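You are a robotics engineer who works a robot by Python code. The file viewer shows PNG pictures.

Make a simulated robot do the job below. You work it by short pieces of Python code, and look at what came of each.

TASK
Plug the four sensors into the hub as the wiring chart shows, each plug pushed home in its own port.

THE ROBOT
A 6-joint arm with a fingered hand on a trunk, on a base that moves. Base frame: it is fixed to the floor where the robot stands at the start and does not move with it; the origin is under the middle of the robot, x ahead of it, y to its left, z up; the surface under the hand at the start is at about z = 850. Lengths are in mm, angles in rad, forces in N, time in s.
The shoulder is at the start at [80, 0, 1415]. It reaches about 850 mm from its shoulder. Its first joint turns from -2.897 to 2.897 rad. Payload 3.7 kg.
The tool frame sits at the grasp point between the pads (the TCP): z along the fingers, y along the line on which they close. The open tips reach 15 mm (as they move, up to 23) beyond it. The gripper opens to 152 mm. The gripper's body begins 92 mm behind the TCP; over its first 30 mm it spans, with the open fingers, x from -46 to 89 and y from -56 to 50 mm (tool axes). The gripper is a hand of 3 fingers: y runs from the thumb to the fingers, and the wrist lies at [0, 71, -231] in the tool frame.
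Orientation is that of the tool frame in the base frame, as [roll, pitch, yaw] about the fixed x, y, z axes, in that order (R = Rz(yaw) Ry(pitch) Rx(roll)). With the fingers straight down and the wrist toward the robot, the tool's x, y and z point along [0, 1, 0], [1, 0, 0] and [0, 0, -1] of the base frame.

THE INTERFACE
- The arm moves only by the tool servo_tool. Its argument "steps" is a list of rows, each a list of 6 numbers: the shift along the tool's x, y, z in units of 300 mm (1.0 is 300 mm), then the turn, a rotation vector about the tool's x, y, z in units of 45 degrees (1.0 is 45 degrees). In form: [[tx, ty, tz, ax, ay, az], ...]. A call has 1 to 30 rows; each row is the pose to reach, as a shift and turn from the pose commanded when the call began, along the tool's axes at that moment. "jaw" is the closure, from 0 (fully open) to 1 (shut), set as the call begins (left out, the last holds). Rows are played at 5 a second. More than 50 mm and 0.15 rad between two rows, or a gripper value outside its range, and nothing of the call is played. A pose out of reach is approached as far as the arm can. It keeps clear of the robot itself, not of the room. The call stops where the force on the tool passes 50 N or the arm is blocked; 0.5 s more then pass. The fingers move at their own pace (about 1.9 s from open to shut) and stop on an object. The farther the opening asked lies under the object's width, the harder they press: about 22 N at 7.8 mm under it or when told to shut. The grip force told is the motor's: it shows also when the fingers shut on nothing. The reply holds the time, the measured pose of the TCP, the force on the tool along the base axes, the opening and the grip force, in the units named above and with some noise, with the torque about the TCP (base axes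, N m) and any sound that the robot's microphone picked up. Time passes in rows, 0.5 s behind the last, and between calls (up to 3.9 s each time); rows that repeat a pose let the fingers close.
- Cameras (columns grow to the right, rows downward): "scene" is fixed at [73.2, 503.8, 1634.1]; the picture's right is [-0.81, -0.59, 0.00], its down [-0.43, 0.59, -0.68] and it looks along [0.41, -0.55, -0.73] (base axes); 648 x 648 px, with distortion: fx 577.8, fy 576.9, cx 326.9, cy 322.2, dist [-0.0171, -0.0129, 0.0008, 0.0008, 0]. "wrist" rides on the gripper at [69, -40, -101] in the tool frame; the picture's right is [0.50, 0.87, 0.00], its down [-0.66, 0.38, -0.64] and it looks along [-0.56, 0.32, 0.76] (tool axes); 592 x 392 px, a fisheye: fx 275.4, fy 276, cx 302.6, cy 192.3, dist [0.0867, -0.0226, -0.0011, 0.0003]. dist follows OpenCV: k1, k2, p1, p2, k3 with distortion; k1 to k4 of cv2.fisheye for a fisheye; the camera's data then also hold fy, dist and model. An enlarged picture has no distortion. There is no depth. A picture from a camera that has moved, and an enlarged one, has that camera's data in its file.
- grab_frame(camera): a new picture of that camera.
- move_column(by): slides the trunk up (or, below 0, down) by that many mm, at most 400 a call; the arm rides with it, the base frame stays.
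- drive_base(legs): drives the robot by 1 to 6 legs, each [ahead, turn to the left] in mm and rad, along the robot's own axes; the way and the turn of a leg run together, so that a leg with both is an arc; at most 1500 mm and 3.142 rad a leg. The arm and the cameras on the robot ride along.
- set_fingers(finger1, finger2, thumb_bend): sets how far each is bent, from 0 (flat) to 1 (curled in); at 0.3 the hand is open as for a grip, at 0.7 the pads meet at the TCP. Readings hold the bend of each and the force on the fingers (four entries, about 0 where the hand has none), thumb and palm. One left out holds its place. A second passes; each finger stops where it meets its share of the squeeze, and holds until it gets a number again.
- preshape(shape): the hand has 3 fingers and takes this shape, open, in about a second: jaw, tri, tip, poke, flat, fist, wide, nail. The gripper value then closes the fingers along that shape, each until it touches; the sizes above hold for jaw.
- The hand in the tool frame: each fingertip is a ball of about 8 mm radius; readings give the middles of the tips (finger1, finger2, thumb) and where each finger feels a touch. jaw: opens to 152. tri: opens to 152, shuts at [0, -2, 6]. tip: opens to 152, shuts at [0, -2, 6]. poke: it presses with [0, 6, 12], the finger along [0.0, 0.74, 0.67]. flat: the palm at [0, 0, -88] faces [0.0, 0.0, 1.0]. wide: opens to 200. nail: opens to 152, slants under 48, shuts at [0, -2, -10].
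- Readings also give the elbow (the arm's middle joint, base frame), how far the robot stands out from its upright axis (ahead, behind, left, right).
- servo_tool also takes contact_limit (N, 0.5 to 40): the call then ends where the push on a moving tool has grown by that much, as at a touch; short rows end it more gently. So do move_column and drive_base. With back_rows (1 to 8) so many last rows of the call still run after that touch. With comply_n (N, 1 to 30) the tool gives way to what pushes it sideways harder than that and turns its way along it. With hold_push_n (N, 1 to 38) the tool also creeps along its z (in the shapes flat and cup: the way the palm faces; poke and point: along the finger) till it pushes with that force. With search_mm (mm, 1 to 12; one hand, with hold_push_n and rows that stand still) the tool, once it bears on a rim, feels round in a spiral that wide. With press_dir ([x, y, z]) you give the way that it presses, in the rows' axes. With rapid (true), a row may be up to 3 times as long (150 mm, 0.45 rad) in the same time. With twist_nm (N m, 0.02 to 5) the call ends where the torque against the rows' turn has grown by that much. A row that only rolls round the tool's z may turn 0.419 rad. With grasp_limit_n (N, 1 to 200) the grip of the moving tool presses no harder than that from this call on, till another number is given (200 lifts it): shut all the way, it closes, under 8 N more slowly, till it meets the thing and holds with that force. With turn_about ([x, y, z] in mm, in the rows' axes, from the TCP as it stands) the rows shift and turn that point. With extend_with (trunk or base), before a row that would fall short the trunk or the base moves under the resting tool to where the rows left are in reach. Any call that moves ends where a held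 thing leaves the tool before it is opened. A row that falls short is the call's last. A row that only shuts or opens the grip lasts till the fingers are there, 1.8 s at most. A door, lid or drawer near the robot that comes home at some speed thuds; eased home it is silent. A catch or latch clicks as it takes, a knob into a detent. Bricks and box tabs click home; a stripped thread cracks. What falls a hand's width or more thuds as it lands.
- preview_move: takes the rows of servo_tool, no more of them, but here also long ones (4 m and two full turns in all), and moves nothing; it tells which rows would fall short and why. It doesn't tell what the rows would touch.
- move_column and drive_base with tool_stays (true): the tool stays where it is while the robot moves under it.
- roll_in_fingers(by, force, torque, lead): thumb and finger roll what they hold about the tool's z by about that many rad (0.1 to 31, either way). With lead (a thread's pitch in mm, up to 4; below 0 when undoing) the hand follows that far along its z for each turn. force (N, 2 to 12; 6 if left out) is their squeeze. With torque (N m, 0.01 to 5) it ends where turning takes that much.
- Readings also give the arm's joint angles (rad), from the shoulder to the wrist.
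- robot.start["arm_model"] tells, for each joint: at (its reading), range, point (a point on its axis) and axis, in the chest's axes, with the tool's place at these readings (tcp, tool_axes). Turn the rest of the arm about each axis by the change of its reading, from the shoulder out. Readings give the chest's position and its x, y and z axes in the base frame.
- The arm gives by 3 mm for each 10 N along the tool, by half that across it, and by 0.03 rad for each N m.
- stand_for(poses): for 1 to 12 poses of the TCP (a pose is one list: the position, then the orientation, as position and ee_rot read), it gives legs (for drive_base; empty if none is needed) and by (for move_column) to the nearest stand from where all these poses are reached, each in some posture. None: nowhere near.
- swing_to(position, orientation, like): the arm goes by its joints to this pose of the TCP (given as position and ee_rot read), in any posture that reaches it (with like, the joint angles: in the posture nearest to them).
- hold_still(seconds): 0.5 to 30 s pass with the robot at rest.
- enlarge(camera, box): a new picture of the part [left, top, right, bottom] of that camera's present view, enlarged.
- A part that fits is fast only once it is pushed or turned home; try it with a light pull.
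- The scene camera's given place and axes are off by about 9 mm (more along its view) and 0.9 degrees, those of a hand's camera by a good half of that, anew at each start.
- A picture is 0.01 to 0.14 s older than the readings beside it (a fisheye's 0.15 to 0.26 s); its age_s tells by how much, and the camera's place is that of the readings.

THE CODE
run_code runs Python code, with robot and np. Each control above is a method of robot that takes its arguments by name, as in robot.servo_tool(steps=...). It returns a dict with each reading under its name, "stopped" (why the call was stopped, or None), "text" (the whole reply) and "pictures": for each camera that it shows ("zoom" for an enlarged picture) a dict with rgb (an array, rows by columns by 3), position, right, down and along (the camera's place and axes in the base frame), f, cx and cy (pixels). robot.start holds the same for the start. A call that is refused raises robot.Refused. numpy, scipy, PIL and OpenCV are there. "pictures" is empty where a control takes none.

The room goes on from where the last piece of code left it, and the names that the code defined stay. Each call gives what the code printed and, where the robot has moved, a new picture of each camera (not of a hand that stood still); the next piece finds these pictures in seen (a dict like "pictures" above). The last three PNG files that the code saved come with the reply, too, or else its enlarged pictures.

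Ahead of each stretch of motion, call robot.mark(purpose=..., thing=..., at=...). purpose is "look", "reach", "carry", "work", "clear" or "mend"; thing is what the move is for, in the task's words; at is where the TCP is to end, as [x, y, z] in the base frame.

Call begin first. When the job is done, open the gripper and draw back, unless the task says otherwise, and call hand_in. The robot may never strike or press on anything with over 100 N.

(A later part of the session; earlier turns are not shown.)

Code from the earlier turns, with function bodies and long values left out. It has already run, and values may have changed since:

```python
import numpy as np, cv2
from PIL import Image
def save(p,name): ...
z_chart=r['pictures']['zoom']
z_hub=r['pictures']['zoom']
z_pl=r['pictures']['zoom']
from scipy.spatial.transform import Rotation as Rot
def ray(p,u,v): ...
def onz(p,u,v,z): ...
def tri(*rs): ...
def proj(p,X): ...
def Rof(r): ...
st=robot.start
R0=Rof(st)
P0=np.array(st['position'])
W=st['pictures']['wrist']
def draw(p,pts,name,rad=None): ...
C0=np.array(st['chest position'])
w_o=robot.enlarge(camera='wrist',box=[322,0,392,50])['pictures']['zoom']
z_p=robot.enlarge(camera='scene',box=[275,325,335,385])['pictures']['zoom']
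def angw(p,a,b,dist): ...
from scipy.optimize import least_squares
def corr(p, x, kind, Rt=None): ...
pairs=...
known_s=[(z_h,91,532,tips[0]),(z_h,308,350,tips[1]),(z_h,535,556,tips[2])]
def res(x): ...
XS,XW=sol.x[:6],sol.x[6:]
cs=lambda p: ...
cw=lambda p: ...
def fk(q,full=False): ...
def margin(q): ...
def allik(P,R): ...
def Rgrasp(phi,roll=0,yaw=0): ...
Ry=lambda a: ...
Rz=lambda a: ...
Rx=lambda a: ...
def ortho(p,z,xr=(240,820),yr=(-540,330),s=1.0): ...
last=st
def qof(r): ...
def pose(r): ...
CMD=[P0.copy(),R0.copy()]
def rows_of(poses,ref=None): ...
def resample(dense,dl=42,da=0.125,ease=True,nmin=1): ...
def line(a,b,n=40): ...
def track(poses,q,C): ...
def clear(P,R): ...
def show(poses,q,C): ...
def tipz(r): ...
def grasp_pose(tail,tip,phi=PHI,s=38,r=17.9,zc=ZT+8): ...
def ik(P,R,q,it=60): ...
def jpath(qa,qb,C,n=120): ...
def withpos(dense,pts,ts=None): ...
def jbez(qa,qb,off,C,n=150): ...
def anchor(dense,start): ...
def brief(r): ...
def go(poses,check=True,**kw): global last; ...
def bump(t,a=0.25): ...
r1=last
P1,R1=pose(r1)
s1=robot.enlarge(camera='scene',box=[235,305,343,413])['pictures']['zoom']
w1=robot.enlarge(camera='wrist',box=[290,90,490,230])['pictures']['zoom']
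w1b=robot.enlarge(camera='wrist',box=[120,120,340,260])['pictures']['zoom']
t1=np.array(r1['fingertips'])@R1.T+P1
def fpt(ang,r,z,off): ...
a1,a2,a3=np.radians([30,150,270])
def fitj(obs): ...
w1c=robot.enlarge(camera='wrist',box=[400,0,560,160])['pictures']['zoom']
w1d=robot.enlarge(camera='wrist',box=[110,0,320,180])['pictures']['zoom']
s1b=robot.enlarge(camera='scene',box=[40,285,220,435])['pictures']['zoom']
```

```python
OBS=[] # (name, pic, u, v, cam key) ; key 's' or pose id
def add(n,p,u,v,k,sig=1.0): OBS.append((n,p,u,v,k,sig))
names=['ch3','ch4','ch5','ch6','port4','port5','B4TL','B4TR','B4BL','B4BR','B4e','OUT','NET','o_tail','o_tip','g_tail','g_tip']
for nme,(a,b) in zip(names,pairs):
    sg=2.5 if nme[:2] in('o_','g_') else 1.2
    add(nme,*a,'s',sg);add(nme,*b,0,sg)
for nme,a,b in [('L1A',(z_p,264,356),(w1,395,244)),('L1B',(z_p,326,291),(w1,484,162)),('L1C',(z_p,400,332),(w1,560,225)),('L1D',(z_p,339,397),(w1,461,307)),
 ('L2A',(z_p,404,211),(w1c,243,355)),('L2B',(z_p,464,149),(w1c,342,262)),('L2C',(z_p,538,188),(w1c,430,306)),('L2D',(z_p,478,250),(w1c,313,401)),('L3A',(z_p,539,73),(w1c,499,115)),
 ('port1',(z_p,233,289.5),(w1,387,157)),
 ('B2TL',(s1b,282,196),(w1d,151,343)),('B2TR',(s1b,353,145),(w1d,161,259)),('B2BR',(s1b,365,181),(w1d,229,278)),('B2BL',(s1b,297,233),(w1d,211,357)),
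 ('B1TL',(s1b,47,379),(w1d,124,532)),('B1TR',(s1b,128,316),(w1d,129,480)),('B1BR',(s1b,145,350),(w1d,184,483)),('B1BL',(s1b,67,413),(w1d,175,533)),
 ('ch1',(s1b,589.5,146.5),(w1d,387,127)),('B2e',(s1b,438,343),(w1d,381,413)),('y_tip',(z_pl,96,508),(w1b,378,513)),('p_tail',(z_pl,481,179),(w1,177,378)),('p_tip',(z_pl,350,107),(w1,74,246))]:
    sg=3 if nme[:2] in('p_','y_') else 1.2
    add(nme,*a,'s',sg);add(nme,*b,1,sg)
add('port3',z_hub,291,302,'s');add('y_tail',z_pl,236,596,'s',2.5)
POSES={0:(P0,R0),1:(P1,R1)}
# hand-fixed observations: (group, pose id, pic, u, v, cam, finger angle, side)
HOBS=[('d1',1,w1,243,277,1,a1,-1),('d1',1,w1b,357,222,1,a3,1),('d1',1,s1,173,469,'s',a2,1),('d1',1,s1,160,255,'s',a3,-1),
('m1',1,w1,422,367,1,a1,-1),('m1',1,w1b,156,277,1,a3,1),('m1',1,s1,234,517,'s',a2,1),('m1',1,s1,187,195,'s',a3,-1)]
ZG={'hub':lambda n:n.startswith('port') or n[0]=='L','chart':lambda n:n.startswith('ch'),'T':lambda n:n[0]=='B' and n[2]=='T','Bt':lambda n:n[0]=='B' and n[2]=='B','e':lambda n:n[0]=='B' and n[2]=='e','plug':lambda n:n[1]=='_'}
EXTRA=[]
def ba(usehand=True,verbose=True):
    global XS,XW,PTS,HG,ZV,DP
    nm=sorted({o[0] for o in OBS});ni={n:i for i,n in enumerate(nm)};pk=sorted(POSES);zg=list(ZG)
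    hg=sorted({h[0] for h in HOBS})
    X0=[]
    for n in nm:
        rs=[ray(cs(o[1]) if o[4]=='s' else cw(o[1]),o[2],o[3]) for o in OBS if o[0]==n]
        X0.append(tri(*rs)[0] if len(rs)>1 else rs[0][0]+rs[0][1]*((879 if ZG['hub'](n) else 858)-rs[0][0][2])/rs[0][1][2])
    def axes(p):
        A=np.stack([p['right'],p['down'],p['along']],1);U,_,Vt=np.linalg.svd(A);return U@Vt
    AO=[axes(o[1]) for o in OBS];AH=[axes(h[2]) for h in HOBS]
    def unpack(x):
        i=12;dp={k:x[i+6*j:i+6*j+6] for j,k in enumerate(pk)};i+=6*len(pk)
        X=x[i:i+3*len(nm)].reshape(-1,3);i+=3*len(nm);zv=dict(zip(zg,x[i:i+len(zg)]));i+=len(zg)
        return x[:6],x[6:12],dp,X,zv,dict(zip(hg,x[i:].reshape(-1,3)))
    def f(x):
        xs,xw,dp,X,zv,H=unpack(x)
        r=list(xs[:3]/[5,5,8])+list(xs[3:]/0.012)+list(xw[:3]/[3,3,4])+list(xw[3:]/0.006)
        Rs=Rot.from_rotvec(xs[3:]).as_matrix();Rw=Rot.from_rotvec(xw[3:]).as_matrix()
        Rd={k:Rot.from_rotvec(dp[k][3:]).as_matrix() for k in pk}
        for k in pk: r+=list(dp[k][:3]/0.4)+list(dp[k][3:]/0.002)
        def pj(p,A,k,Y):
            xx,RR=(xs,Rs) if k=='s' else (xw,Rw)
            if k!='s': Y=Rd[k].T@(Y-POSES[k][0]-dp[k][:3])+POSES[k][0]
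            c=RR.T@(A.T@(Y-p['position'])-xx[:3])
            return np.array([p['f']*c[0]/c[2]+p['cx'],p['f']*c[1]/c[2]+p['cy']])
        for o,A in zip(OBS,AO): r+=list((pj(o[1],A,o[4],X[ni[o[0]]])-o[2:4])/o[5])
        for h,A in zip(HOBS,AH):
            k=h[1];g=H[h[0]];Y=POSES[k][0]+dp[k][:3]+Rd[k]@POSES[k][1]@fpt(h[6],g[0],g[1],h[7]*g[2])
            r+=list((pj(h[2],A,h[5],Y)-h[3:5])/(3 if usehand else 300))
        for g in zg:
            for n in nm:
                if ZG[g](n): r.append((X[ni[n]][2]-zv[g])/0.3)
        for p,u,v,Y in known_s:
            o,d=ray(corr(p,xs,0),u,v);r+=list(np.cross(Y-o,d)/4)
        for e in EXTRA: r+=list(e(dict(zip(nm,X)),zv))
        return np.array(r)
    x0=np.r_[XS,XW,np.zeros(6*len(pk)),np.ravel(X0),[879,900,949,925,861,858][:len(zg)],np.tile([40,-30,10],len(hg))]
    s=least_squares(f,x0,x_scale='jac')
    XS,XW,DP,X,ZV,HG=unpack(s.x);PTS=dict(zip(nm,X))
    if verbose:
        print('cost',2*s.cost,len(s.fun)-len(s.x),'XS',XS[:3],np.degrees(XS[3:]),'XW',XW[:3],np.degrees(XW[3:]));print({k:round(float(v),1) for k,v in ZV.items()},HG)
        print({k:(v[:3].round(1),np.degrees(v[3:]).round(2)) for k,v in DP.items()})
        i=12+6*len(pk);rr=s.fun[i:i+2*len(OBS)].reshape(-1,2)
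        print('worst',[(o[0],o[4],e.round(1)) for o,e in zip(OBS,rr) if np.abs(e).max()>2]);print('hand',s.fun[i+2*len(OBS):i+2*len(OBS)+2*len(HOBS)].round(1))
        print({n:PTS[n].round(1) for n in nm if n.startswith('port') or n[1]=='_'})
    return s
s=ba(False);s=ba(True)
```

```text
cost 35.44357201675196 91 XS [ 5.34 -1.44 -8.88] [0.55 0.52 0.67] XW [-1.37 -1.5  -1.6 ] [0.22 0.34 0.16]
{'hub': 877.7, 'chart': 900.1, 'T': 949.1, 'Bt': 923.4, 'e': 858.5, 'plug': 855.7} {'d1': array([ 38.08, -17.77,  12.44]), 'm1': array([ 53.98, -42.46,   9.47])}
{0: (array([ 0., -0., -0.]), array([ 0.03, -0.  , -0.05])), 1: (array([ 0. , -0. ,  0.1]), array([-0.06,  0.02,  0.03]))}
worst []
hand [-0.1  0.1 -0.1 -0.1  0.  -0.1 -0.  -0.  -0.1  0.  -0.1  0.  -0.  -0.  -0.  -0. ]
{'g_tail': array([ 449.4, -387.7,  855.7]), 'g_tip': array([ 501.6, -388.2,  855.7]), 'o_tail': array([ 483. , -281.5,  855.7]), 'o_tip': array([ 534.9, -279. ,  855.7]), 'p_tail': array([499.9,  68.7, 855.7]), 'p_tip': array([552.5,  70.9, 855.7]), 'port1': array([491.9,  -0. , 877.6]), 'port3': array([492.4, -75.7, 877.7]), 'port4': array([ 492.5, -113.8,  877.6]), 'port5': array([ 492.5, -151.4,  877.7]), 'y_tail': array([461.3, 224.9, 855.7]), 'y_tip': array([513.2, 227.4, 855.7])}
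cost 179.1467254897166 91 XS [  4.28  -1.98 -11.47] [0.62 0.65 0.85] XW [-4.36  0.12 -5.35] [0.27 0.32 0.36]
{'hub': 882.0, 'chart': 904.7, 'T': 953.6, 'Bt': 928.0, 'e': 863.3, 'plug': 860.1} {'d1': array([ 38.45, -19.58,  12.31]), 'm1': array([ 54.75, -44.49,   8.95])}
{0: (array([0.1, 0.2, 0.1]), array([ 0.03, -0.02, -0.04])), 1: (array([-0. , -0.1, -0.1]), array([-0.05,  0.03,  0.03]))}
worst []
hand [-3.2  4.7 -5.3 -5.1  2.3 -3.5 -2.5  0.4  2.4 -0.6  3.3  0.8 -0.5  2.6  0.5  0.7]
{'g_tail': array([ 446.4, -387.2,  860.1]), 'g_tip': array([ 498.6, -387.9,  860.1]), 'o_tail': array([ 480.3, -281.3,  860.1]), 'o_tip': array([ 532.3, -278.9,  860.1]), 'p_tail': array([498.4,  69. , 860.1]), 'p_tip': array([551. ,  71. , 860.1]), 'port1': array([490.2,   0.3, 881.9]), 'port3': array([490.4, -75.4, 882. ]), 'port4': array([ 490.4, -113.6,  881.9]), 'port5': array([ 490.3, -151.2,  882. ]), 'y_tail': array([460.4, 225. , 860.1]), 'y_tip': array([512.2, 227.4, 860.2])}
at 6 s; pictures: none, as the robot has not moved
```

```python
HOBS_old=HOBS;HOBS=[]
s=ba(False,verbose=False)
ZT=ZV['plug']-7.5;print(ZT,PTS['p_tail'],PTS['p_tip'])
PHI=np.radians(37)
tail,tip=PTS['p_tail'],PTS['p_tip'];a=(tip-tail)*[1,1,0];a/=np.linalg.norm(a);nl=np.array([-a[1],a[0],0])
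Rg=Rgrasp(PHI,0,np.radians(-22))
F1=tip-a*38.5-nl*19;F1[2]=ZT+8
Pg=F1-Rg@np.array([20.2,12.1,6])
for nme,g in [('tip',(23.4,6)),('dist',(38,-18)),('mid',(54,-43)),('base',(46,-92))]:
    print(nme,[(Pg+Rg@fpt(an,*g,0)).round(0) for an in (a1,a2,a3)])
print(clear(Pg,Rg))
up=np.array([0,0,1.])
d=line(tuple(CMD),(Pg+up*22,Rg))+line((Pg+up*22,Rg),(Pg+up*7,Rg),10)[1:]
path=resample(d,dl=14,da=.11);Q=show(path,qof(last),C0)
r=go(path)
path=resample(line(tuple(CMD),(Pg-up*5,Rg)),dl=1.5,ease=False)
r=go(path,contact_limit=3)
P,R=pose(r);print(np.array(r['fingertips'])@R.T+P)
```

```text
848.1751117216506 [499.96  68.75 855.65] [552.51  70.92 855.66]
tip [array([515.,  50., 856.]), array([530.,  88., 856.]), array([542.,  61., 885.])]
dist [array([488.,  47., 865.]), array([513., 108., 865.]), array([533.,  65., 911.])]
mid [array([460.,  44., 874.]), array([495., 130., 874.]), array([523.,  69., 938.])]
base [array([429.,  64., 906.]), array([459., 138., 906.]), array([482.,  85., 962.])]
(np.float64(-6.734695305275636), np.float64(87.73785195578908))
[500.  64. 911.] z [ 0.83 -0.01 -0.55] q [-0.34 -0.24  1.57 -2.35 -0.49 -0.77] e0.000 m0.52 clr 35 130
[506.  65. 906.] z [ 0.82 -0.09 -0.56] q [-0.43 -0.19  1.53 -2.1  -0.63 -1.  ] e0.000 m0.77 clr 30 121
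[513.  66. 901.] z [ 0.8  -0.17 -0.58] q [-0.5  -0.13  1.46 -1.95 -0.77 -1.13] e0.000 m0.91 clr 25 113
[520.  67. 895.] z [ 0.77 -0.24 -0.59] q [-0.55 -0.06  1.39 -1.85 -0.9  -1.2 ] e0.000 m1.01 clr 19 105
[525.  68. 889.] z [ 0.74 -0.3  -0.6 ] q [-0.58  0.    1.3  -1.81 -1.   -1.22] e0.000 m1.00 clr 12 97
[525.  68. 880.] z [ 0.74 -0.3  -0.6 ] q [-0.58  0.02  1.25 -1.83 -1.01 -1.18] e0.000 m0.99 clr 4 93
[525.  68. 876.] z [ 0.74 -0.3  -0.6 ] q [-0.58  0.02  1.23 -1.84 -1.02 -1.16] e0.000 m0.99 clr 0 91
stopped None
t: 7.5
position: [523.9, 67.1, 877.6]
ee_rot: [-2.215, 0.002, -1.956]
ft_force: [0.1, -0.7, 1.5]
torque: [-0.08, 0.02, 0.04]
gripper_width: 30.6
finger_force: 0.0
shape: jaw
bend: [0.63, 0.62, 0.62]
finger forces: [2.5, 0.1, 0.0, 0.0, 0.0, 0.0]
fingertips: [[19.8, 10.7, 5.8], [-19.5, 12.9, 5.5], [-0.3, -22.1, 5.9]]
touch: [[35.9, 26.7, -3.7], -, -]
joint angles: [-0.576, 0.024, 0.0, 1.227, -1.848, -1.018, -1.154]
elbow: [115.2, 21.2, 1072.5]
joints allow a turn about the tool's z of: [4.887, -0.873]
trunk travel left (down, up): [-775.0, 65.0]
robot x, y, heading: [1.1, 0.9, 0.003]
stands out: [556.0, 268.0, 304.0, 304.0]
chest position: [-0.7, -0.5, 1414.2]
chest axes: [[1.0, 0.0, 0.0006], [0.0, 1.0, 0.0003], [-0.0006, -0.0003, 1.0]]
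err [-0.81 -1.04  1.15] [ 0.07 -0.13 -0.07]
stopped stopped in row 3: the force on the tool changed by as much as was asked; the commanded pose now lies on the row's line, as far along as the tool got
t: 8.6
position: [525.2, 68.4, 877.7]
ee_rot: [-2.215, -0.003, -1.957]
ft_force: [0.1, 0.3, 1.5]
torque: [-0.03, 0.07, 0.0]
gripper_width: 29.7
finger_force: 0.0
shape: jaw
bend: [0.62, 0.62, 0.62]
finger forces: [1.6, 0.0, 0.0, 0.0, 0.0, 0.0]
fingertips: [[19.8, 11.0, 7.1], [-19.5, 12.9, 5.5], [-0.3, -22.1, 5.9]]
touch: [[36.4, 27.7, -3.8], -, -]
joint angles: [-0.578, 0.024, 0.0, 1.229, -1.845, -1.019, -1.161]
elbow: [115.2, 21.2, 1072.5]
joints allow a turn about the tool's z of: [4.887, -0.873]
trunk travel left (down, up): [-775.0, 65.0]
robot x, y, heading: [1.1, 0.9, 0.003]
stands out: [556.0, 268.0, 304.0, 304.0]
chest position: [-0.2, 0.0, 1414.1]
chest axes: [[1.0, 0.0001, 0.0002], [-0.0001, 1.0, -0.0001], [-0.0002, 0.0001, 1.0]]
stopped in row 3: the force on the tool changed by as much as was asked; the commanded pose now lies on the row's line, as far along as the tool got
err [ 0.49  0.26 13.25] [-0.19 -0.02 -0.13]
[[516.87  50.37 864.7 ]
 [529.43  87.69 864.02]
 [541.99  61.94 891.83]]
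at 9 s; pictures: scene, wrist
```

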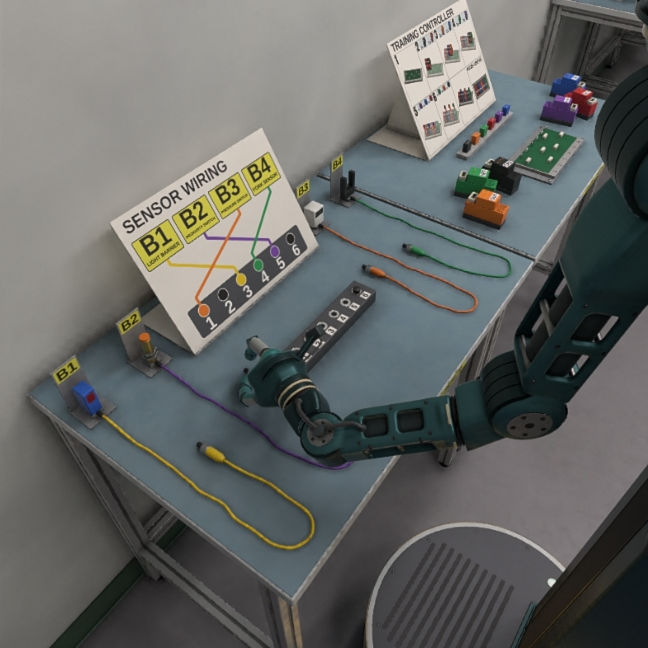

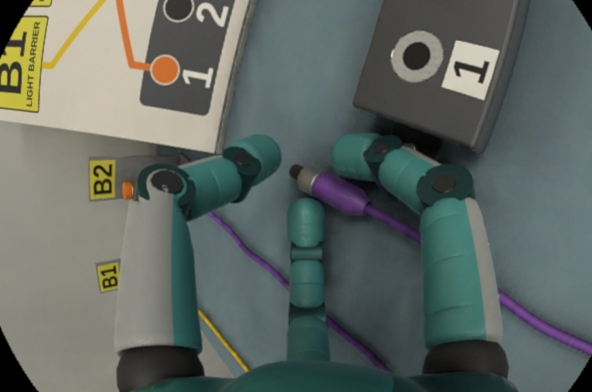

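```python
r2=last;P2,R2=pose(r2)
print('touch',P2+R2@np.array(r2['touch'][0],float) if not isinstance(r2['touch'],str) else r2['touch'])
w2=robot.enlarge(camera='wrist',box=[275,115,435,255])['pictures']['zoom']
w2b=robot.enlarge(camera='wrist',box=[340,10,520,170])['pictures']['zoom']
w2c=robot.enlarge(camera='wrist',box=[70,30,250,220])['pictures']['zoom']
t2=np.array(r2['fingertips'])@R2.T+P2
draw(cw(w2),np.vstack([t2,PTS['p_tail'],PTS['p_tip']]),'a.png',8);draw(cw(w2b),[PTS[k] for k in('port1','L1A','L1B','L1C','L1D')],'b.png');draw(cw(w2c),[PTS[k] for k in('ch1','B2TL','B2TR','B2BR','B2BL')],'c.png')
```

```text
touch [493.24  42.04 857.94]
at 9 s; pictures: a.png, b.png, c.png
```

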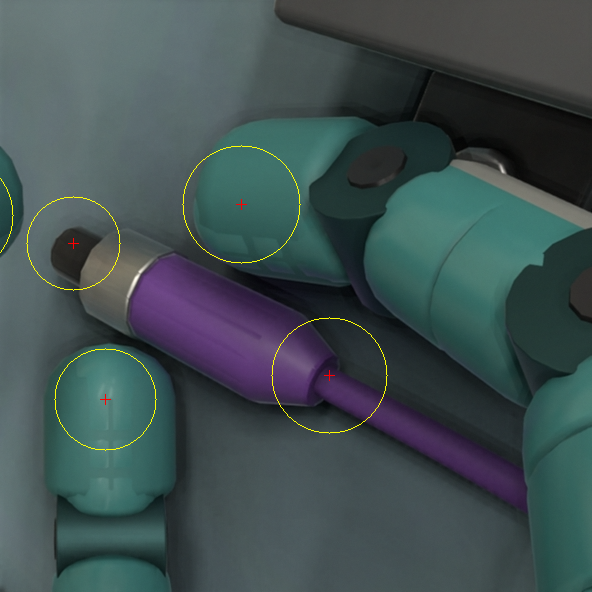

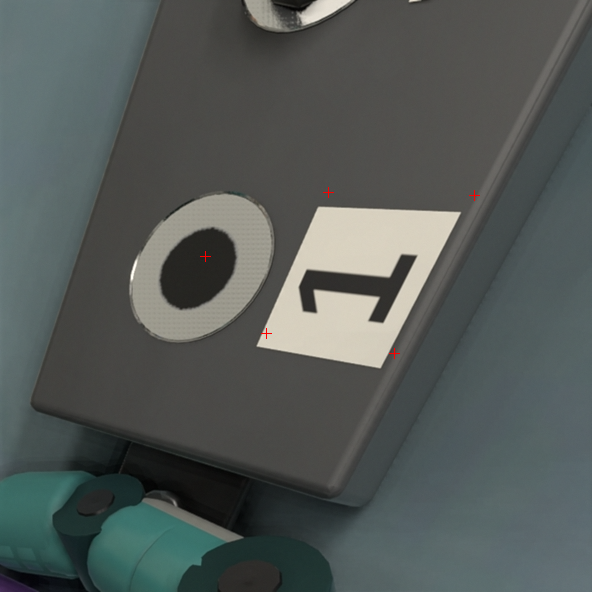

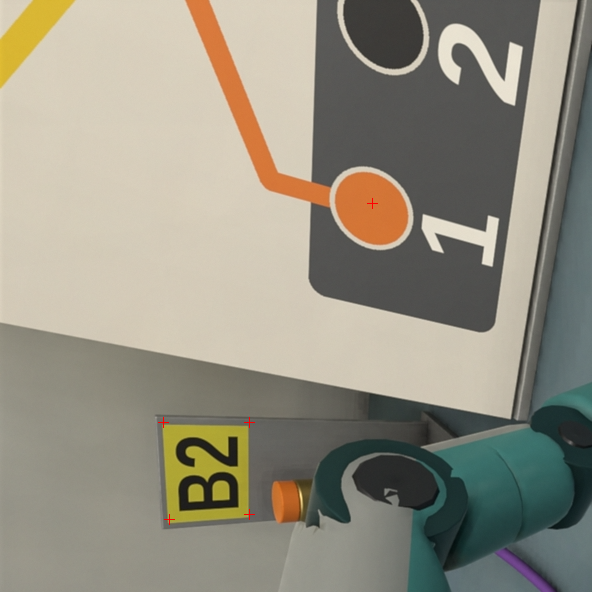

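```python
POSES[2]=(P2,R2)
for nme,p,u,v in [('port1',w2b,198,268.5),('L1A',w2b,256,347),('L1B',w2b,318,207),('L1C',w2b,461.5,212),('L1D',w2b,381,368),('ch1',w2c,371,208),('ch2',w2c,383,28),('B2TL',w2c,168,523),('B2TR',w2c,163,425),('B2BR',w2c,249,427),('B2BL',w2c,250,518)]:
    add(nme,p,u,v,2,1.3 if nme!='ch2' else 4)
add('ch2',z_chart,347,473,'s')
add('p_tail',w2,324,381,2,5);add('p_tip',w2,72,248,2,6)
s=ba(False)
for nme,pp in [('f1 distal',(cw(w2),377,167,a1,-1)),]:
    pass
def plane_fit(p,u,v,ang,off,P,R):
    o,d=ray(p,u,v);o=R.T@(o-P);d=R.T@d;n=np.array([-np.sin(ang),np.cos(ang),0]);X=o+d*(off-o@n)/(d@n)
    return np.array([X@[np.cos(ang),np.sin(ang),0],X[2]])
for off in (9,10,11,12):
    print(off,'f1 d',plane_fit(cw(w1),243,277,a1,-off,P1,R1),'th d',plane_fit(cw(w1b),357,222,a3,off,P1,R1),'f2 d',plane_fit(cs(s1),173,469,a2,off,P1,R1),'th d',plane_fit(cs(s1),160,255,a3,-off,P1,R1))
    print(off,'f1 m',plane_fit(cw(w1),422,367,a1,-off,P1,R1),'th m',plane_fit(cw(w1b),156,277,a3,off,P1,R1),'f2 m',plane_fit(cs(s1),234,517,a2,off,P1,R1),'th m',plane_fit(cs(s1),187,195,a3,-off,P1,R1))
```

```text
cost 45.803865015955495 107 XS [  3.88  -0.29 -10.36] [0.51 0.5  0.69] XW [-0.27 -2.91  1.01] [0.16 0.34 0.22]
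{'hub': 874.2, 'chart': 896.8, 'T': 946.2, 'Bt': 920.2, 'e': 855.1, 'plug': 852.3} {}
{0: (array([ 0.1, -0. ,  0.1]), array([ 0.02, -0.01, -0.04])), 1: (array([0. , 0.4, 0. ]), array([-0.05,  0.  ,  0.03])), 2: (array([-0.1, -0.4, -0. ]), array([ 0.01,  0.01, -0.01]))}
worst []
hand []
{'g_tail': array([ 450.9, -388.2,  852.3]), 'g_tip': array([ 503.3, -388.7,  852.3]), 'o_tail': array([ 484.7, -281.7,  852.2]), 'o_tip': array([ 536.8, -279.2,  852.3]), 'p_tail': array([501.9,  69.5, 852.2]), 'p_tip': array([554.6,  71.7, 852.2]), 'port1': array([493.8,   0.6, 874.1]), 'port3': array([494.2, -75.4, 874.2]), 'port4': array([ 494.3, -113.6,  874.2]), 'port5': array([ 494.3, -151.4,  874.3]), 'y_tail': array([463.1, 226.5, 852.3]), 'y_tip': array([515.3, 229.1, 852.3])}
9 f1 d [ 43.09 -11.08] th d [30.39 -9.63] f2 d [ 44.35 -11.61] th d [31.53 -9.84]
9 f1 m [ 55.82 -41.13] th m [ 51.34 -37.73] f2 m [ 56.45 -42.37] th m [ 51.06 -37.01]
10 f1 d [ 43.07 -12.54] th d [ 30.54 -11.08] f2 d [ 44.65 -12.93] th d [ 32.31 -11.47]
10 f1 m [ 55.59 -42.1 ] th m [ 51.16 -38.73] f2 m [ 56.72 -43.63] th m [ 51.8  -38.57]
11 f1 d [ 43.04 -14.  ] th d [ 30.69 -12.54] f2 d [ 44.94 -14.24] th d [ 33.09 -13.09]
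11 f1 m [ 55.36 -43.07] th m [ 50.97 -39.74] f2 m [ 56.99 -44.9 ] th m [ 52.54 -40.13]
12 f1 d [ 43.02 -15.46] th d [ 30.85 -13.99] f2 d [ 45.23 -15.56] th d [ 33.88 -14.71]
12 f1 m [ 55.13 -44.03] th m [ 50.79 -40.74] f2 m [ 57.26 -46.16] th m [ 53.28 -41.7 ]
at 9 s; pictures: none, as the robot has not moved
```

```python
EXTRA[:]=[lambda X,zv:[(zv['plug']-858.5)/1.0]]
s=ba(False)
ZT=ZV['plug']-7.5
draw(cw(w2),np.vstack([t2,PTS['p_tail'],PTS['p_tip']]),'a.png',8)
draw(cw(w1b),t1,'b.png',8);draw(cs(s1),t1,'c.png',8)
print('screw',onz(cs(z_p),98,523,ZT+6.5),'tab',[onz(cs(z_p),*uv,ZT+3.5).round(1) for uv in [(10,547),(125,613),(201,520)]],'hub',[onz(cs(z_p),*uv,ZV['hub']).round(1) for uv in [(39,329),(291,467)]])
for off in (9,10):
    print(off,'f1 d',plane_fit(cw(w1),243,277,a1,-off,P1,R1),'th d',plane_fit(cw(w1b),357,222,a3,off,P1,R1),'f2 d',plane_fit(cs(s1),173,469,a2,off,P1,R1),'th d',plane_fit(cs(s1),160,255,a3,-off,P1,R1))
    print(off,'f1 m',plane_fit(cw(w1),422,367,a1,-off,P1,R1),'th m',plane_fit(cw(w1b),156,277,a3,off,P1,R1),'f2 m',plane_fit(cs(s1),234,517,a2,off,P1,R1),'th m',plane_fit(cs(s1),187,195,a3,-off,P1,R1))
print(t2)
```

```text
cost 52.173634398475656 108 XS [ 2.95 -1.63 -6.87] [0.58 0.64 0.81] XW [-1.96 -2.66 -2.68] [0.17 0.29 0.34]
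{'hub': 878.8, 'chart': 901.5, 'T': 950.6, 'Bt': 924.8, 'e': 860.2, 'plug': 857.5} {}
{0: (array([0.2, 0. , 0. ]), array([ 0.01, -0.03, -0.06])), 1: (array([-0. ,  0.7,  0.1]), array([-0.06, -0.  ,  0.02])), 2: (array([-0.1, -0.8,  0.1]), array([-0.  ,  0.01, -0.01]))}
worst []
hand []
{'g_tail': array([ 448.5, -386.2,  857.5]), 'g_tip': array([ 500.5, -386.9,  857.5]), 'o_tail': array([ 482.3, -280.6,  857.4]), 'o_tip': array([ 534.1, -278.3,  857.5]), 'p_tail': array([500.3,  68.3, 857.4]), 'p_tip': array([552.5,  70.4, 857.4]), 'port1': array([492.3,  -0.1, 878.7]), 'port3': array([492.5, -75.6, 878.8]), 'port4': array([ 492.4, -113.5,  878.8]), 'port5': array([ 492.3, -151.1,  878.9]), 'y_tail': array([462.1, 224.5, 857.5]), 'y_tip': array([513.9, 226.9, 857.5])}
screw [492.45  37.   856.48] tab [array([502.6,  47.2, 853.5]), array([479.2,  47.1, 853.5]), array([480.9,  25.1, 853.5])] hub [array([512.7,  24.6, 878.8]), array([462.6,  24. , 878.8])]
9 f1 d [ 42.69 -10.14] th d [ 32.87 -11.05] f2 d [ 41.2  -12.51] th d [ 34.96 -15.13]
9 f1 m [ 55.96 -41.54] th m [ 54.2  -39.58] f2 m [ 53.33 -43.06] th m [ 54.24 -41.92]
10 f1 d [ 42.67 -11.6 ] th d [ 33.02 -12.51] f2 d [ 41.5  -13.82] th d [ 35.74 -16.74]
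10 f1 m [ 55.73 -42.51] th m [ 54.01 -40.59] f2 m [ 53.6  -44.31] th m [ 54.98 -43.47]
[[516.87  50.37 864.7 ]
 [529.43  87.69 864.02]
 [541.99  61.94 891.83]]
at 9 s; pictures: a.png, b.png, c.png
```

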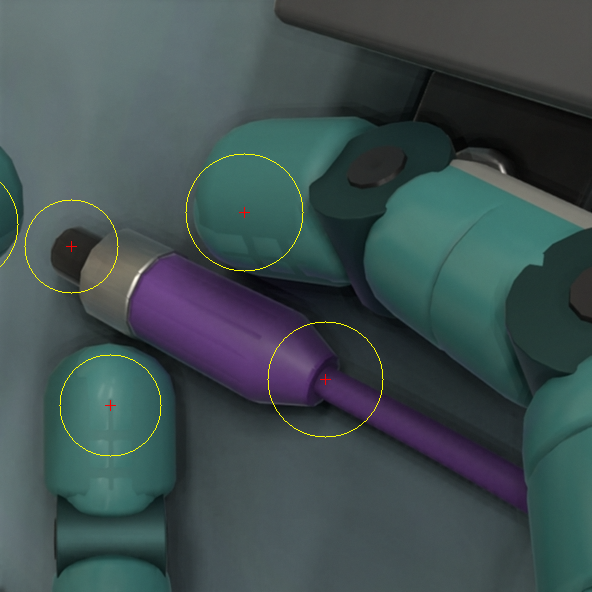

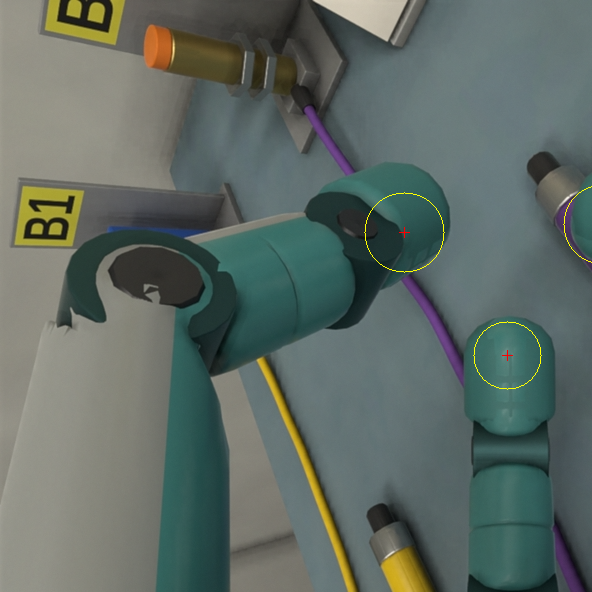

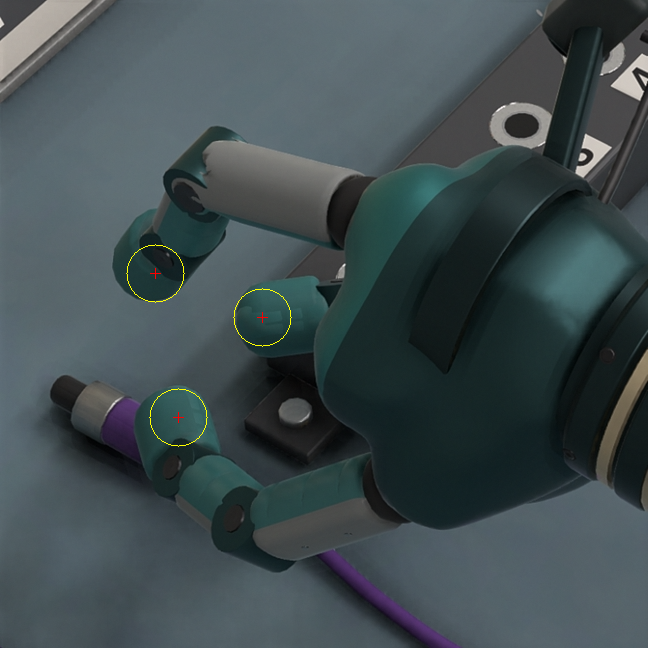

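```python
PHI=np.radians(45)
Rg=Rgrasp(PHI,0,np.radians(-20))
F1=np.array([514.5,62,ZT+8]);Pg=F1-Rg@np.array([20.2,12.1,6])
robot.mark(purpose='reach',thing='purple plug of sensor B2',at=[float(x) for x in Pg])
d=line(tuple(CMD),(Pg+up*5,Rg))
d=[(P+up*2.5*np.sin(np.pi*i/39),R) for i,(P,R) in enumerate(d)]
path=resample(d,dl=4,da=.04,ease=False)+[(Pg+up*z,Rg) for z in (3.5,2,0.5,-1,-2.5,-4,-5.5)]
r=go(path,contact_limit=4)
P,R=pose(r);print(np.array(r['fingertips'])@R.T+P, r.get('touch'))
```

```text
stopped stopped in row 9: the force on the tool changed by as much as was asked; the commanded pose now lies on the row's line, as far along as the tool got
t: 11.0
position: [525.8, 77.7, 871.3]
ee_rot: [-2.352, 0.001, -1.917]
ft_force: [0.2, -0.7, 0.3]
torque: [-0.03, 0.01, 0.02]
gripper_width: 30.4
finger_force: 0.0
shape: jaw
bend: [0.62, 0.62, 0.62]
finger forces: [1.3, 0.0, 0.1, 0.0, 0.0, 0.0]
fingertips: [[20.0, 12.6, 6.4], [-19.5, 12.9, 5.5], [-0.3, -22.1, 5.9]]
touch: [[16.1, 15.4, 14.9], -, -]
joint angles: [-0.553, 0.012, 0.0, 1.346, -1.634, -0.897, -1.365]
elbow: [113.5, 23.7, 1074.2]
joints allow a turn about the tool's z of: [5.061, -0.698]
trunk travel left (down, up): [-775.0, 65.0]
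robot x, y, heading: [1.1, 0.9, 0.003]
stands out: [558.0, 268.0, 304.0, 304.0]
chest position: [-0.2, -0.2, 1414.1]
chest axes: [[1.0, 0.0, 0.0002], [0.0, 1.0, 0.0001], [-0.0002, -0.0001, 1.0]]
stopped in row 9: the force on the tool changed by as much as was asked; the commanded pose now lies on the row's line, as far along as the tool got
err [ 0.34 -1.81  6.02] [-0.03 -0.25  0.16]
[[514.95  60.37 857.83]
 [527.55  97.81 858.29]
 [544.48  71.27 882.84]] [[16.1, 15.4, 14.9], None, None]
at 11 s; pictures: scene, wrist
```

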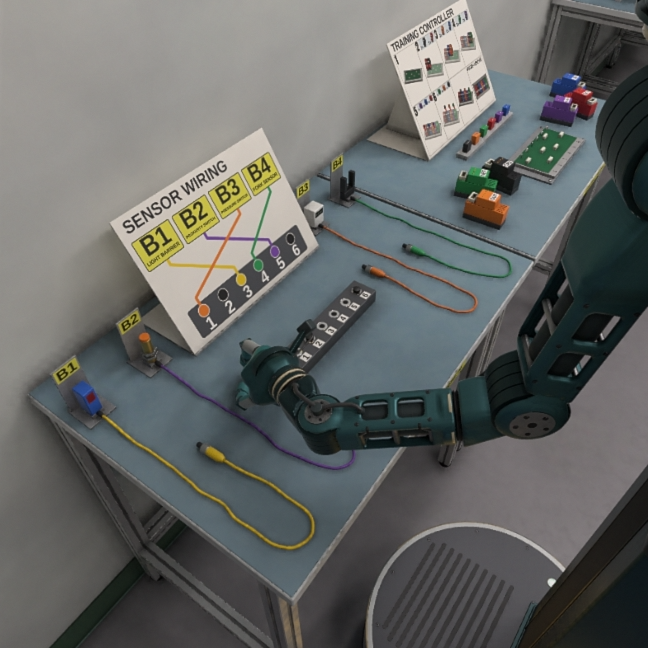

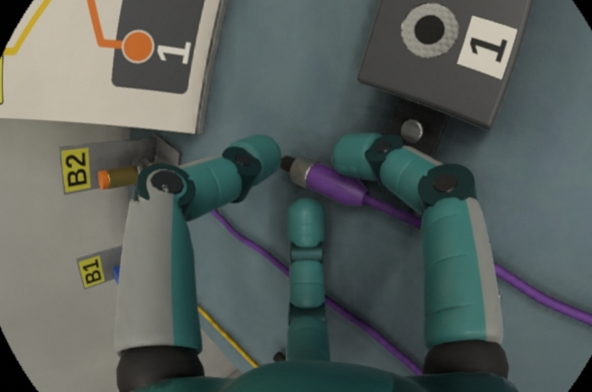

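```python
r3=last;P3,R3=pose(r3);ZT=850.0
print(P3+R3@np.array(r3['touch'][0]))
w3=robot.enlarge(camera='wrist',box=[260,115,400,245])['pictures']['zoom']
w3b=robot.enlarge(camera='wrist',box=[350,0,530,160])['pictures']['zoom']
t3=np.array(r3['fingertips'])@R3.T+P3
draw(cw(w3),t3,'a.png',8);draw(cw(w3b),[PTS[k] for k in('port1','L1A','L1B','L1C','L1D')],'b.png')
```

```text
[520.1   62.66 849.86]
at 11 s; pictures: a.png, b.png
```

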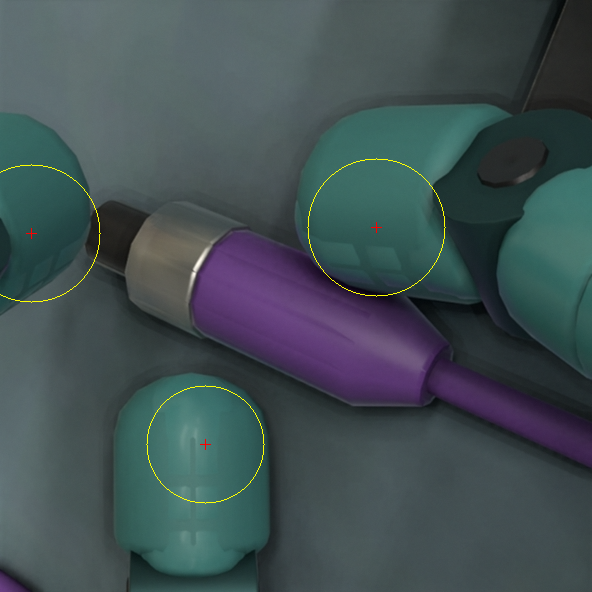

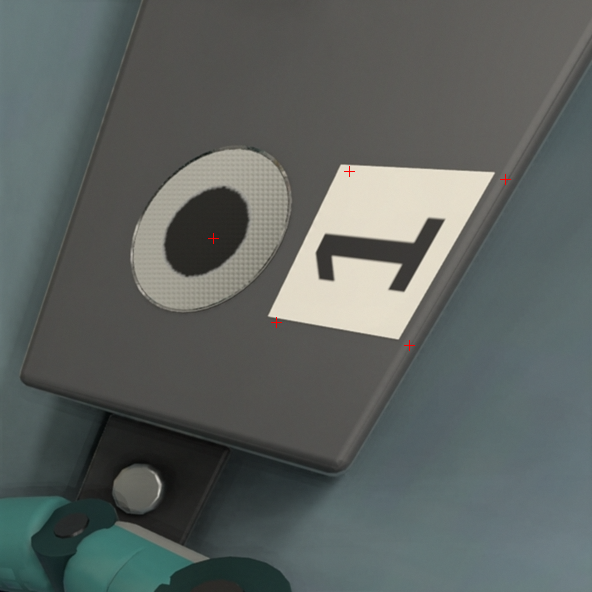

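```python
for i in range(4):
    g=robot.grab_frame(camera='wrist');p=g['pictures']['wrist']
    print(g.get('t'),g.get('position'),g.get('ee_rot'),p['position'],np.round(p['along']*100,2))
print(g.keys());print(w3['position'],w3b['position'],r3['pictures']['wrist']['position'],seen['wrist']['position'],P3+R3@[69,-40,-101])
for rr in (st,r1,r2,r3):
    P,R=pose(rr);p=rr['pictures'].get('wrist')
    if p: print(R.T@(p['position']-P),(R.T@np.stack([p['right'],p['down'],p['along']],1)).T.round(4).tolist())
```

```text
None None None [461.4  28.1 971.9] [ 48.84  41.74 -76.63]
None None None [461.4  28.1 971.9] [ 48.84  41.74 -76.63]
None None None [461.4  28.1 971.9] [ 48.84  41.74 -76.63]
None None None [461.4  28.1 971.9] [ 48.84  41.74 -76.63]
dict_keys(['stopped', 'text', 'taken', 'pictures'])
Traceback (most recent call last):
  File "code26", line 5, in <module>
    print(g.keys());print(w3['position'],w3b['position'],r3['pictures']['wrist']['position'],seen['wrist']['position'],P3+R3@[69,-40,-101])
                                                         ~~~~~~~~~~~~~~^^^^^^^^^
KeyError: 'wrist'
at 11 s; pictures: none, as the robot has not moved
```

```python
print(g['text'],g['taken'])
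np.set_printoptions(precision=3)
for rr,p in ((st,W),(r1,w1),(r2,w2),(r3,w3)):
    P,R=pose(rr)
    print(R.T@(p['position']-P),(R.T@np.stack([p['right'],p['down'],p['along']],1)).T.round(4).tolist())
    T=fk(qof(rr));print('   fk-meas',T[:3,3]+rr['chest position']-P)
print(seen['wrist']['position'],w3['position'])
np.set_printoptions(precision=2)
```

```text
taken 
[  69.151  -41.478 -100.514] [[0.4983, 0.867, -0.0019], [-0.6627, 0.3794, -0.6457], [-0.5591, 0.3231, 0.7636]]
   fk-meas [-0.456 -0.676  0.624]
[  70.103  -38.882 -103.021] [[0.4991, 0.8665, 0.0003], [-0.6627, 0.3819, -0.6442], [-0.5584, 0.3214, 0.7649]]
   fk-meas [-0.472 -0.259  0.134]
[  68.569  -38.778 -101.053] [[0.5005, 0.8657, 0.0012], [-0.6627, 0.3841, -0.6428], [-0.557, 0.321, 0.766]]
   fk-meas [-0.031 -0.427 -0.633]
[  68.409  -40.677 -101.948] [[0.499, 0.8666, 0.0003], [-0.6635, 0.3821, -0.6433], [-0.5576, 0.3208, 0.7656]]
   fk-meas [-0.571  0.847  0.149]
[461.4  28.1 971.9] [461.4  28.1 971.9]
at 11 s; pictures: none, as the robot has not moved
```

```python
CP=np.array([69,-40,-101.]);_t=np.radians(40.1)
CA=np.stack([[.5,.86603,0],np.cross([-np.sin(_t)*.86603,np.sin(_t)*.5,np.cos(_t)],[.5,.86603,0]),[-np.sin(_t)*.86603,np.sin(_t)*.5,np.cos(_t)]],1)
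def mount(p,P,R):
    q=dict(p);q['position']=P+R@CP;q['right'],q['down'],q['along']=(R@CA).T;return q
def wt(p): return cw(mount(p,np.zeros(3),np.eye(3)))
def bestpose(r,p,cmd=None):
    A=np.stack([p['right'],p['down'],p['along']],1);Rp=Rot.from_matrix(A@CA.T).as_matrix()
    P,R=pose(r);T=fk(qof(r));Cx=np.array(r['chest axes']).T
    Rs=[R,Rp,Cx@T[:3,:3]]+([cmd[1]] if cmd else []);Rm=Rot.from_matrix(np.array(Rs)).mean().as_matrix()
    Ps=[P,p['position']-Rm@CP,Cx@T[:3,3]+r['chest position']]+([cmd[0]] if cmd else [])
    return np.mean(Ps,0),Rm
POSES={0:bestpose(st,W),1:bestpose(r1,w1),2:bestpose(r2,w2),3:bestpose(r3,w3)}
for nme,u,v in [('port1',206,231.5),('L1A',267,316),('L1B',340.5,164),('L1C',495.5,172.5),('L1D',399,339.5)]: add(nme,w3b,u,v,3,1.3)
def remount(): OBS[:]=[(n,(mount(p,*POSES[k]) if k!='s' else p),u,v,k,sg) for n,p,u,v,k,sg in OBS]
remount()
EXTRA[:]=[lambda X,zv:[(zv['plug']-857.5)/0.4]]
s=ba(False)
def wpose(k): return POSES[k][0]+DP[k][:3],Rot.from_rotvec(DP[k][3:]).as_matrix()@POSES[k][1]
def ww(p,PR): return cw(mount(p,*PR))
p=ww(w3,wpose(3))
ends=[(184,202),(135,305),(247,229),(198,335),(352,406)]
A=(onz(p,247,229,857.5)+onz(p,198,335,857.5))/2
tail=onz(p,438,374,857.5);tip=onz(p,108,232,857.5);print(tail,A,tip,np.degrees(np.arctan2(*(tip-tail)[1::-1])),np.linalg.norm(tip-tail))
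print(np.array(r3['fingertips'])@wpose(3)[1].T+wpose(3)[0])
def plugwire(tip,a):
    a=a/np.linalg.norm(a);e1=np.cross(a,[0.3,0.5,0.8]);e1/=np.linalg.norm(e1);e2=np.cross(a,e1);th=np.linspace(0,2*np.pi,48)
    return [tip-a*s+rad*(np.outer(np.cos(th),e1)+np.outer(np.sin(th),e2)) for s,rad in PROF]
PROF=[(0,4.5),(9.5,4.5),(9.5,7.5),(20,7.5),(44,7.3),(52,3.8)]
def drawplug(p,tip,a,name,extra=None):
    im=np.ascontiguousarray(np.asarray(p['rgb']).astype(np.uint8)).copy()
    for c in plugwire(tip,a): cv2.polylines(im,[np.round(proj(p,c)*16).astype(np.int32)],True,(255,255,0),1,cv2.LINE_AA,4)
    if extra is not None:
        for X in extra:
            u,v=proj(p,X)[0];cv2.drawMarker(im,(int(round(u)),int(round(v))),(255,0,0),cv2.MARKER_CROSS,10,1)
    Image.fromarray(im).save(name)
drawplug(p,tip,tip-tail,'a.png',np.array(r3['fingertips'])@wpose(3)[1].T+wpose(3)[0])
drawplug(ww(w_o,wpose(0)),PTS['o_tip'],PTS['o_tip']-PTS['o_tail'],'b.png')
```

```text
cost 47.62863257383014 118 XS [ 2.94 -1.8  -9.18] [0.58 0.61 0.76] XW [-1.97 -1.42 -3.03] [0.24 0.31 0.27]
{'hub': 879.2, 'chart': 901.8, 'T': 950.8, 'Bt': 925.0, 'e': 860.2, 'plug': 857.4} {}
{0: (array([ 0.1,  0.1, -0. ]), array([ 0.03, -0.02, -0.06])), 1: (array([-0.3,  0.2,  0.3]), array([-0.04, -0.02,  0.04])), 2: (array([ 0.3, -0.5, -0.1]), array([-0.  ,  0.04, -0.02])), 3: (array([-0.2,  0.2, -0. ]), array([-0.,  0., -0.]))}
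worst []
hand []
{'g_tail': array([ 449.1, -387.1,  857.4]), 'g_tip': array([ 501.3, -387.6,  857.4]), 'o_tail': array([ 482.9, -280.9,  857.4]), 'o_tip': array([ 534.8, -278.5,  857.4]), 'p_tail': array([500.6,  69. , 857.4]), 'p_tip': array([553. ,  71. , 857.4]), 'port1': array([492.4,   0.4, 879.1]), 'port3': array([492.7, -75.2, 879.2]), 'port4': array([ 492.7, -113.2,  879.2]), 'port5': array([ 492.7, -150.9,  879.2]), 'y_tail': array([462.3, 225.3, 857.4]), 'y_tip': array([514.2, 227.7, 857.4])}
[500.26  73.9  857.5 ] [531.59  77.07 857.5 ] [551.73  78.59 857.5 ] 5.202999787441827 51.688320001167
[[514.65  61.09 858.3 ]
 [527.27  98.53 858.75]
 [544.18  71.99 883.31]]
at 11 s; pictures: a.png, b.png
```

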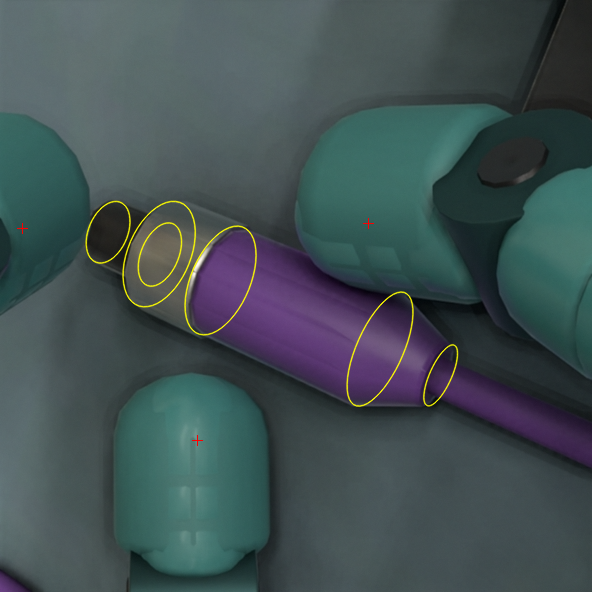

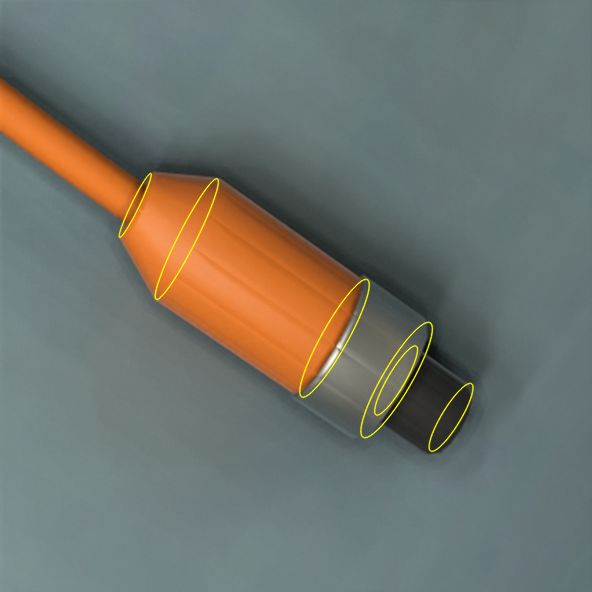

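```python
Rg=Rgrasp(PHI,0,np.radians(7))
f1=np.array([20.2,12.1,6])
Fa=CMD[0]+CMD[1]@f1;Fb=np.array([510.5,80,ZT+9.3]);print(Fa)
d=[]
for t,(P,R) in zip(np.linspace(0,1,40),line(tuple(CMD),(CMD[0],Rg))):
    F=Fa+(Fb-Fa)*t;F[2]=Fa[2]+(Fb[2]-Fa[2])*min(1,t*6)+0.7*np.sin(np.pi*t)
    d.append((F-R@f1,R))
path=resample(d,dl=4,da=.07);Q=show(path,qof(last),C0)
robot.mark(purpose='reach',thing='purple plug of sensor B2',at=[float(x) for x in path[-1][0]])
r=go(path,jaw=0.80)
r4=r
w4=robot.enlarge(camera='wrist',box=[260,115,400,245])['pictures']['zoom'];PR4=bestpose(r4,w4,tuple(CMD))
t4=np.array(r4['fingertips'])@PR4[1].T+PR4[0];print(t4)
draw(ww(w4,PR4),t4,'a.png')
```

```text
[514.94  60.16 858.46]
[525.  79. 872.] z [ 0.67 -0.22 -0.7 ] q [-0.54 -0.    1.36 -1.64 -0.86 -1.36] e0.000 m1.15 clr -7 89
[523.  82. 873.] z [ 0.69 -0.18 -0.7 ] q [-0.52 -0.03  1.4  -1.66 -0.78 -1.36] e0.000 m1.12 clr -6 90
[522.  86. 873.] z [ 0.7  -0.14 -0.71] q [-0.5  -0.06  1.43 -1.68 -0.7  -1.36] e0.000 m1.09 clr -6 92
[520.  89. 873.] z [ 0.7  -0.09 -0.71] q [-0.47 -0.08  1.46 -1.71 -0.61 -1.34] e0.000 m1.07 clr -6 94
[518.  92. 873.] z [ 0.71 -0.05 -0.71] q [-0.44 -0.11  1.48 -1.75 -0.51 -1.32] e0.000 m1.05 clr -6 95
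[516.  95. 873.] z [ 0.71 -0.   -0.71] q [-0.4  -0.12  1.5  -1.81 -0.42 -1.27] e0.000 m1.03 clr -6 97
[514.  98. 872.] z [ 0.71  0.04 -0.71] q [-0.37 -0.14  1.51 -1.9  -0.32 -1.19] e0.000 m0.96 clr -6 98
[513. 100. 872.] z [ 0.7   0.07 -0.71] q [-0.34 -0.15  1.52 -2.   -0.26 -1.1 ] e0.000 m0.86 clr -6 99
[512. 101. 872.] z [ 0.7   0.09 -0.71] q [-0.33 -0.15  1.52 -2.07 -0.23 -1.05] e0.000 m0.80 clr -6 100
stopped None
t: 13.2
position: [512.6, 100.7, 872.0]
ee_rot: [-2.359, 0.001, -1.448]
ft_force: [0.3, -0.7, 0.4]
torque: [-0.01, -0.02, 0.0]
gripper_width: 30.4
finger_force: 0.0
shape: jaw
bend: [0.62, 0.62, 0.62]
finger forces: [0.1, 0.0, 0.0, 0.0, 0.1, 0.0]
fingertips: [[20.7, 12.7, 6.1], [-19.5, 12.9, 5.5], [-0.3, -22.1, 5.9]]
joint angles: [-0.326, -0.15, 0.0, 1.527, -2.032, -0.229, -1.08]
elbow: [65.0, -7.2, 1072.6]
joints allow a turn about the tool's z of: [5.76, 0.0]
trunk travel left (down, up): [-775.0, 65.0]
robot x, y, heading: [1.1, 0.9, 0.003]
stands out: [544.0, 268.0, 304.0, 304.0]
chest position: [0.4, 0.1, 1414.4]
chest axes: [[1.0, 0.0, 0.0], [0.0, 1.0, 0.0], [0.0, 0.0, 1.0]]
err [ 0.28  0.12 -0.1 ] [0.04 0.17 0.04]
[[510.25  79.5  859.47]
 [504.8  119.33 859.78]
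 [532.03 103.3  884.19]]
at 13 s; pictures: scene, wrist, a.png
```

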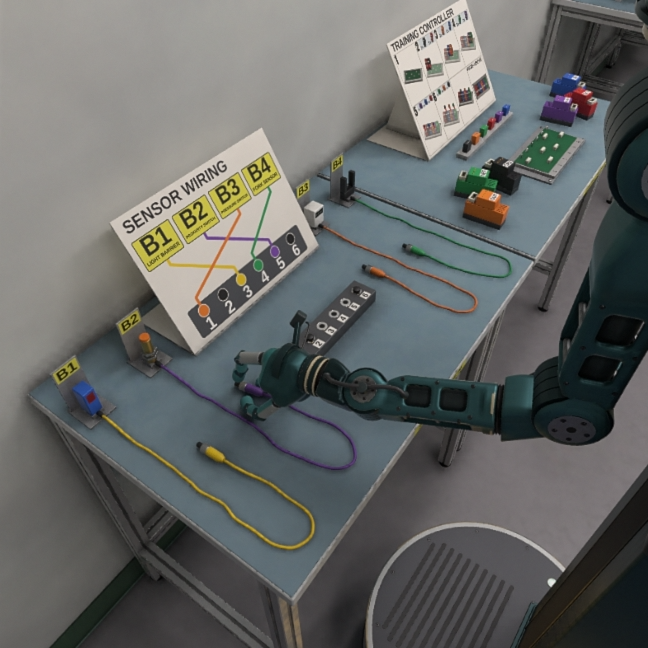

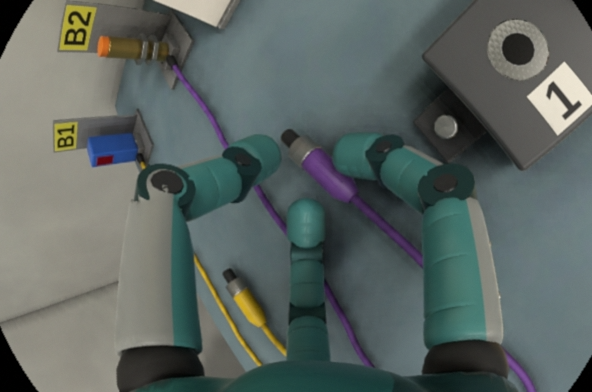

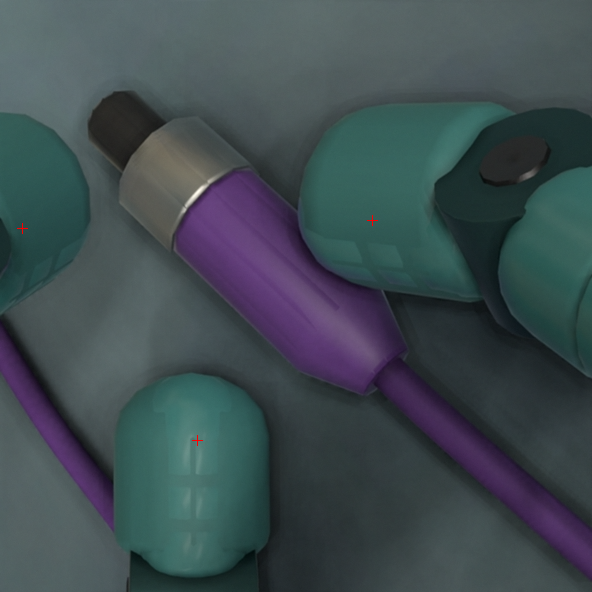

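```python
p=ww(w4,PR4)
tail=onz(p,388,372,857.5);tip=onz(p,115,117,857.5);print(tail,tip,np.degrees(np.arctan2(*(tip-tail)[1::-1])),np.linalg.norm(tip-tail))
drawplug(p,tip,tip-tail,'a.png',t4)
s4=robot.enlarge(camera='scene',box=[215,335,323,443])['pictures']['zoom'];drawplug(cs(s4),tip,tip-tail,'b.png',t4)
a=(tip-tail)/np.linalg.norm(tip-tail);nl=np.array([-a[1],a[0],0])
print([(round((tip-t)@a,1),round((t-tip)@nl,1)) for t in t4])
```

```text
[495.82  90.86 857.5 ] [546.33 101.05 857.5 ] 11.405162069805385 51.527875523962926
[(np.float64(39.6), np.float64(-14.0)), (np.float64(37.1), np.float64(26.1)), (np.float64(13.6), np.float64(5.0))]
at 13 s; pictures: a.png, b.png
```

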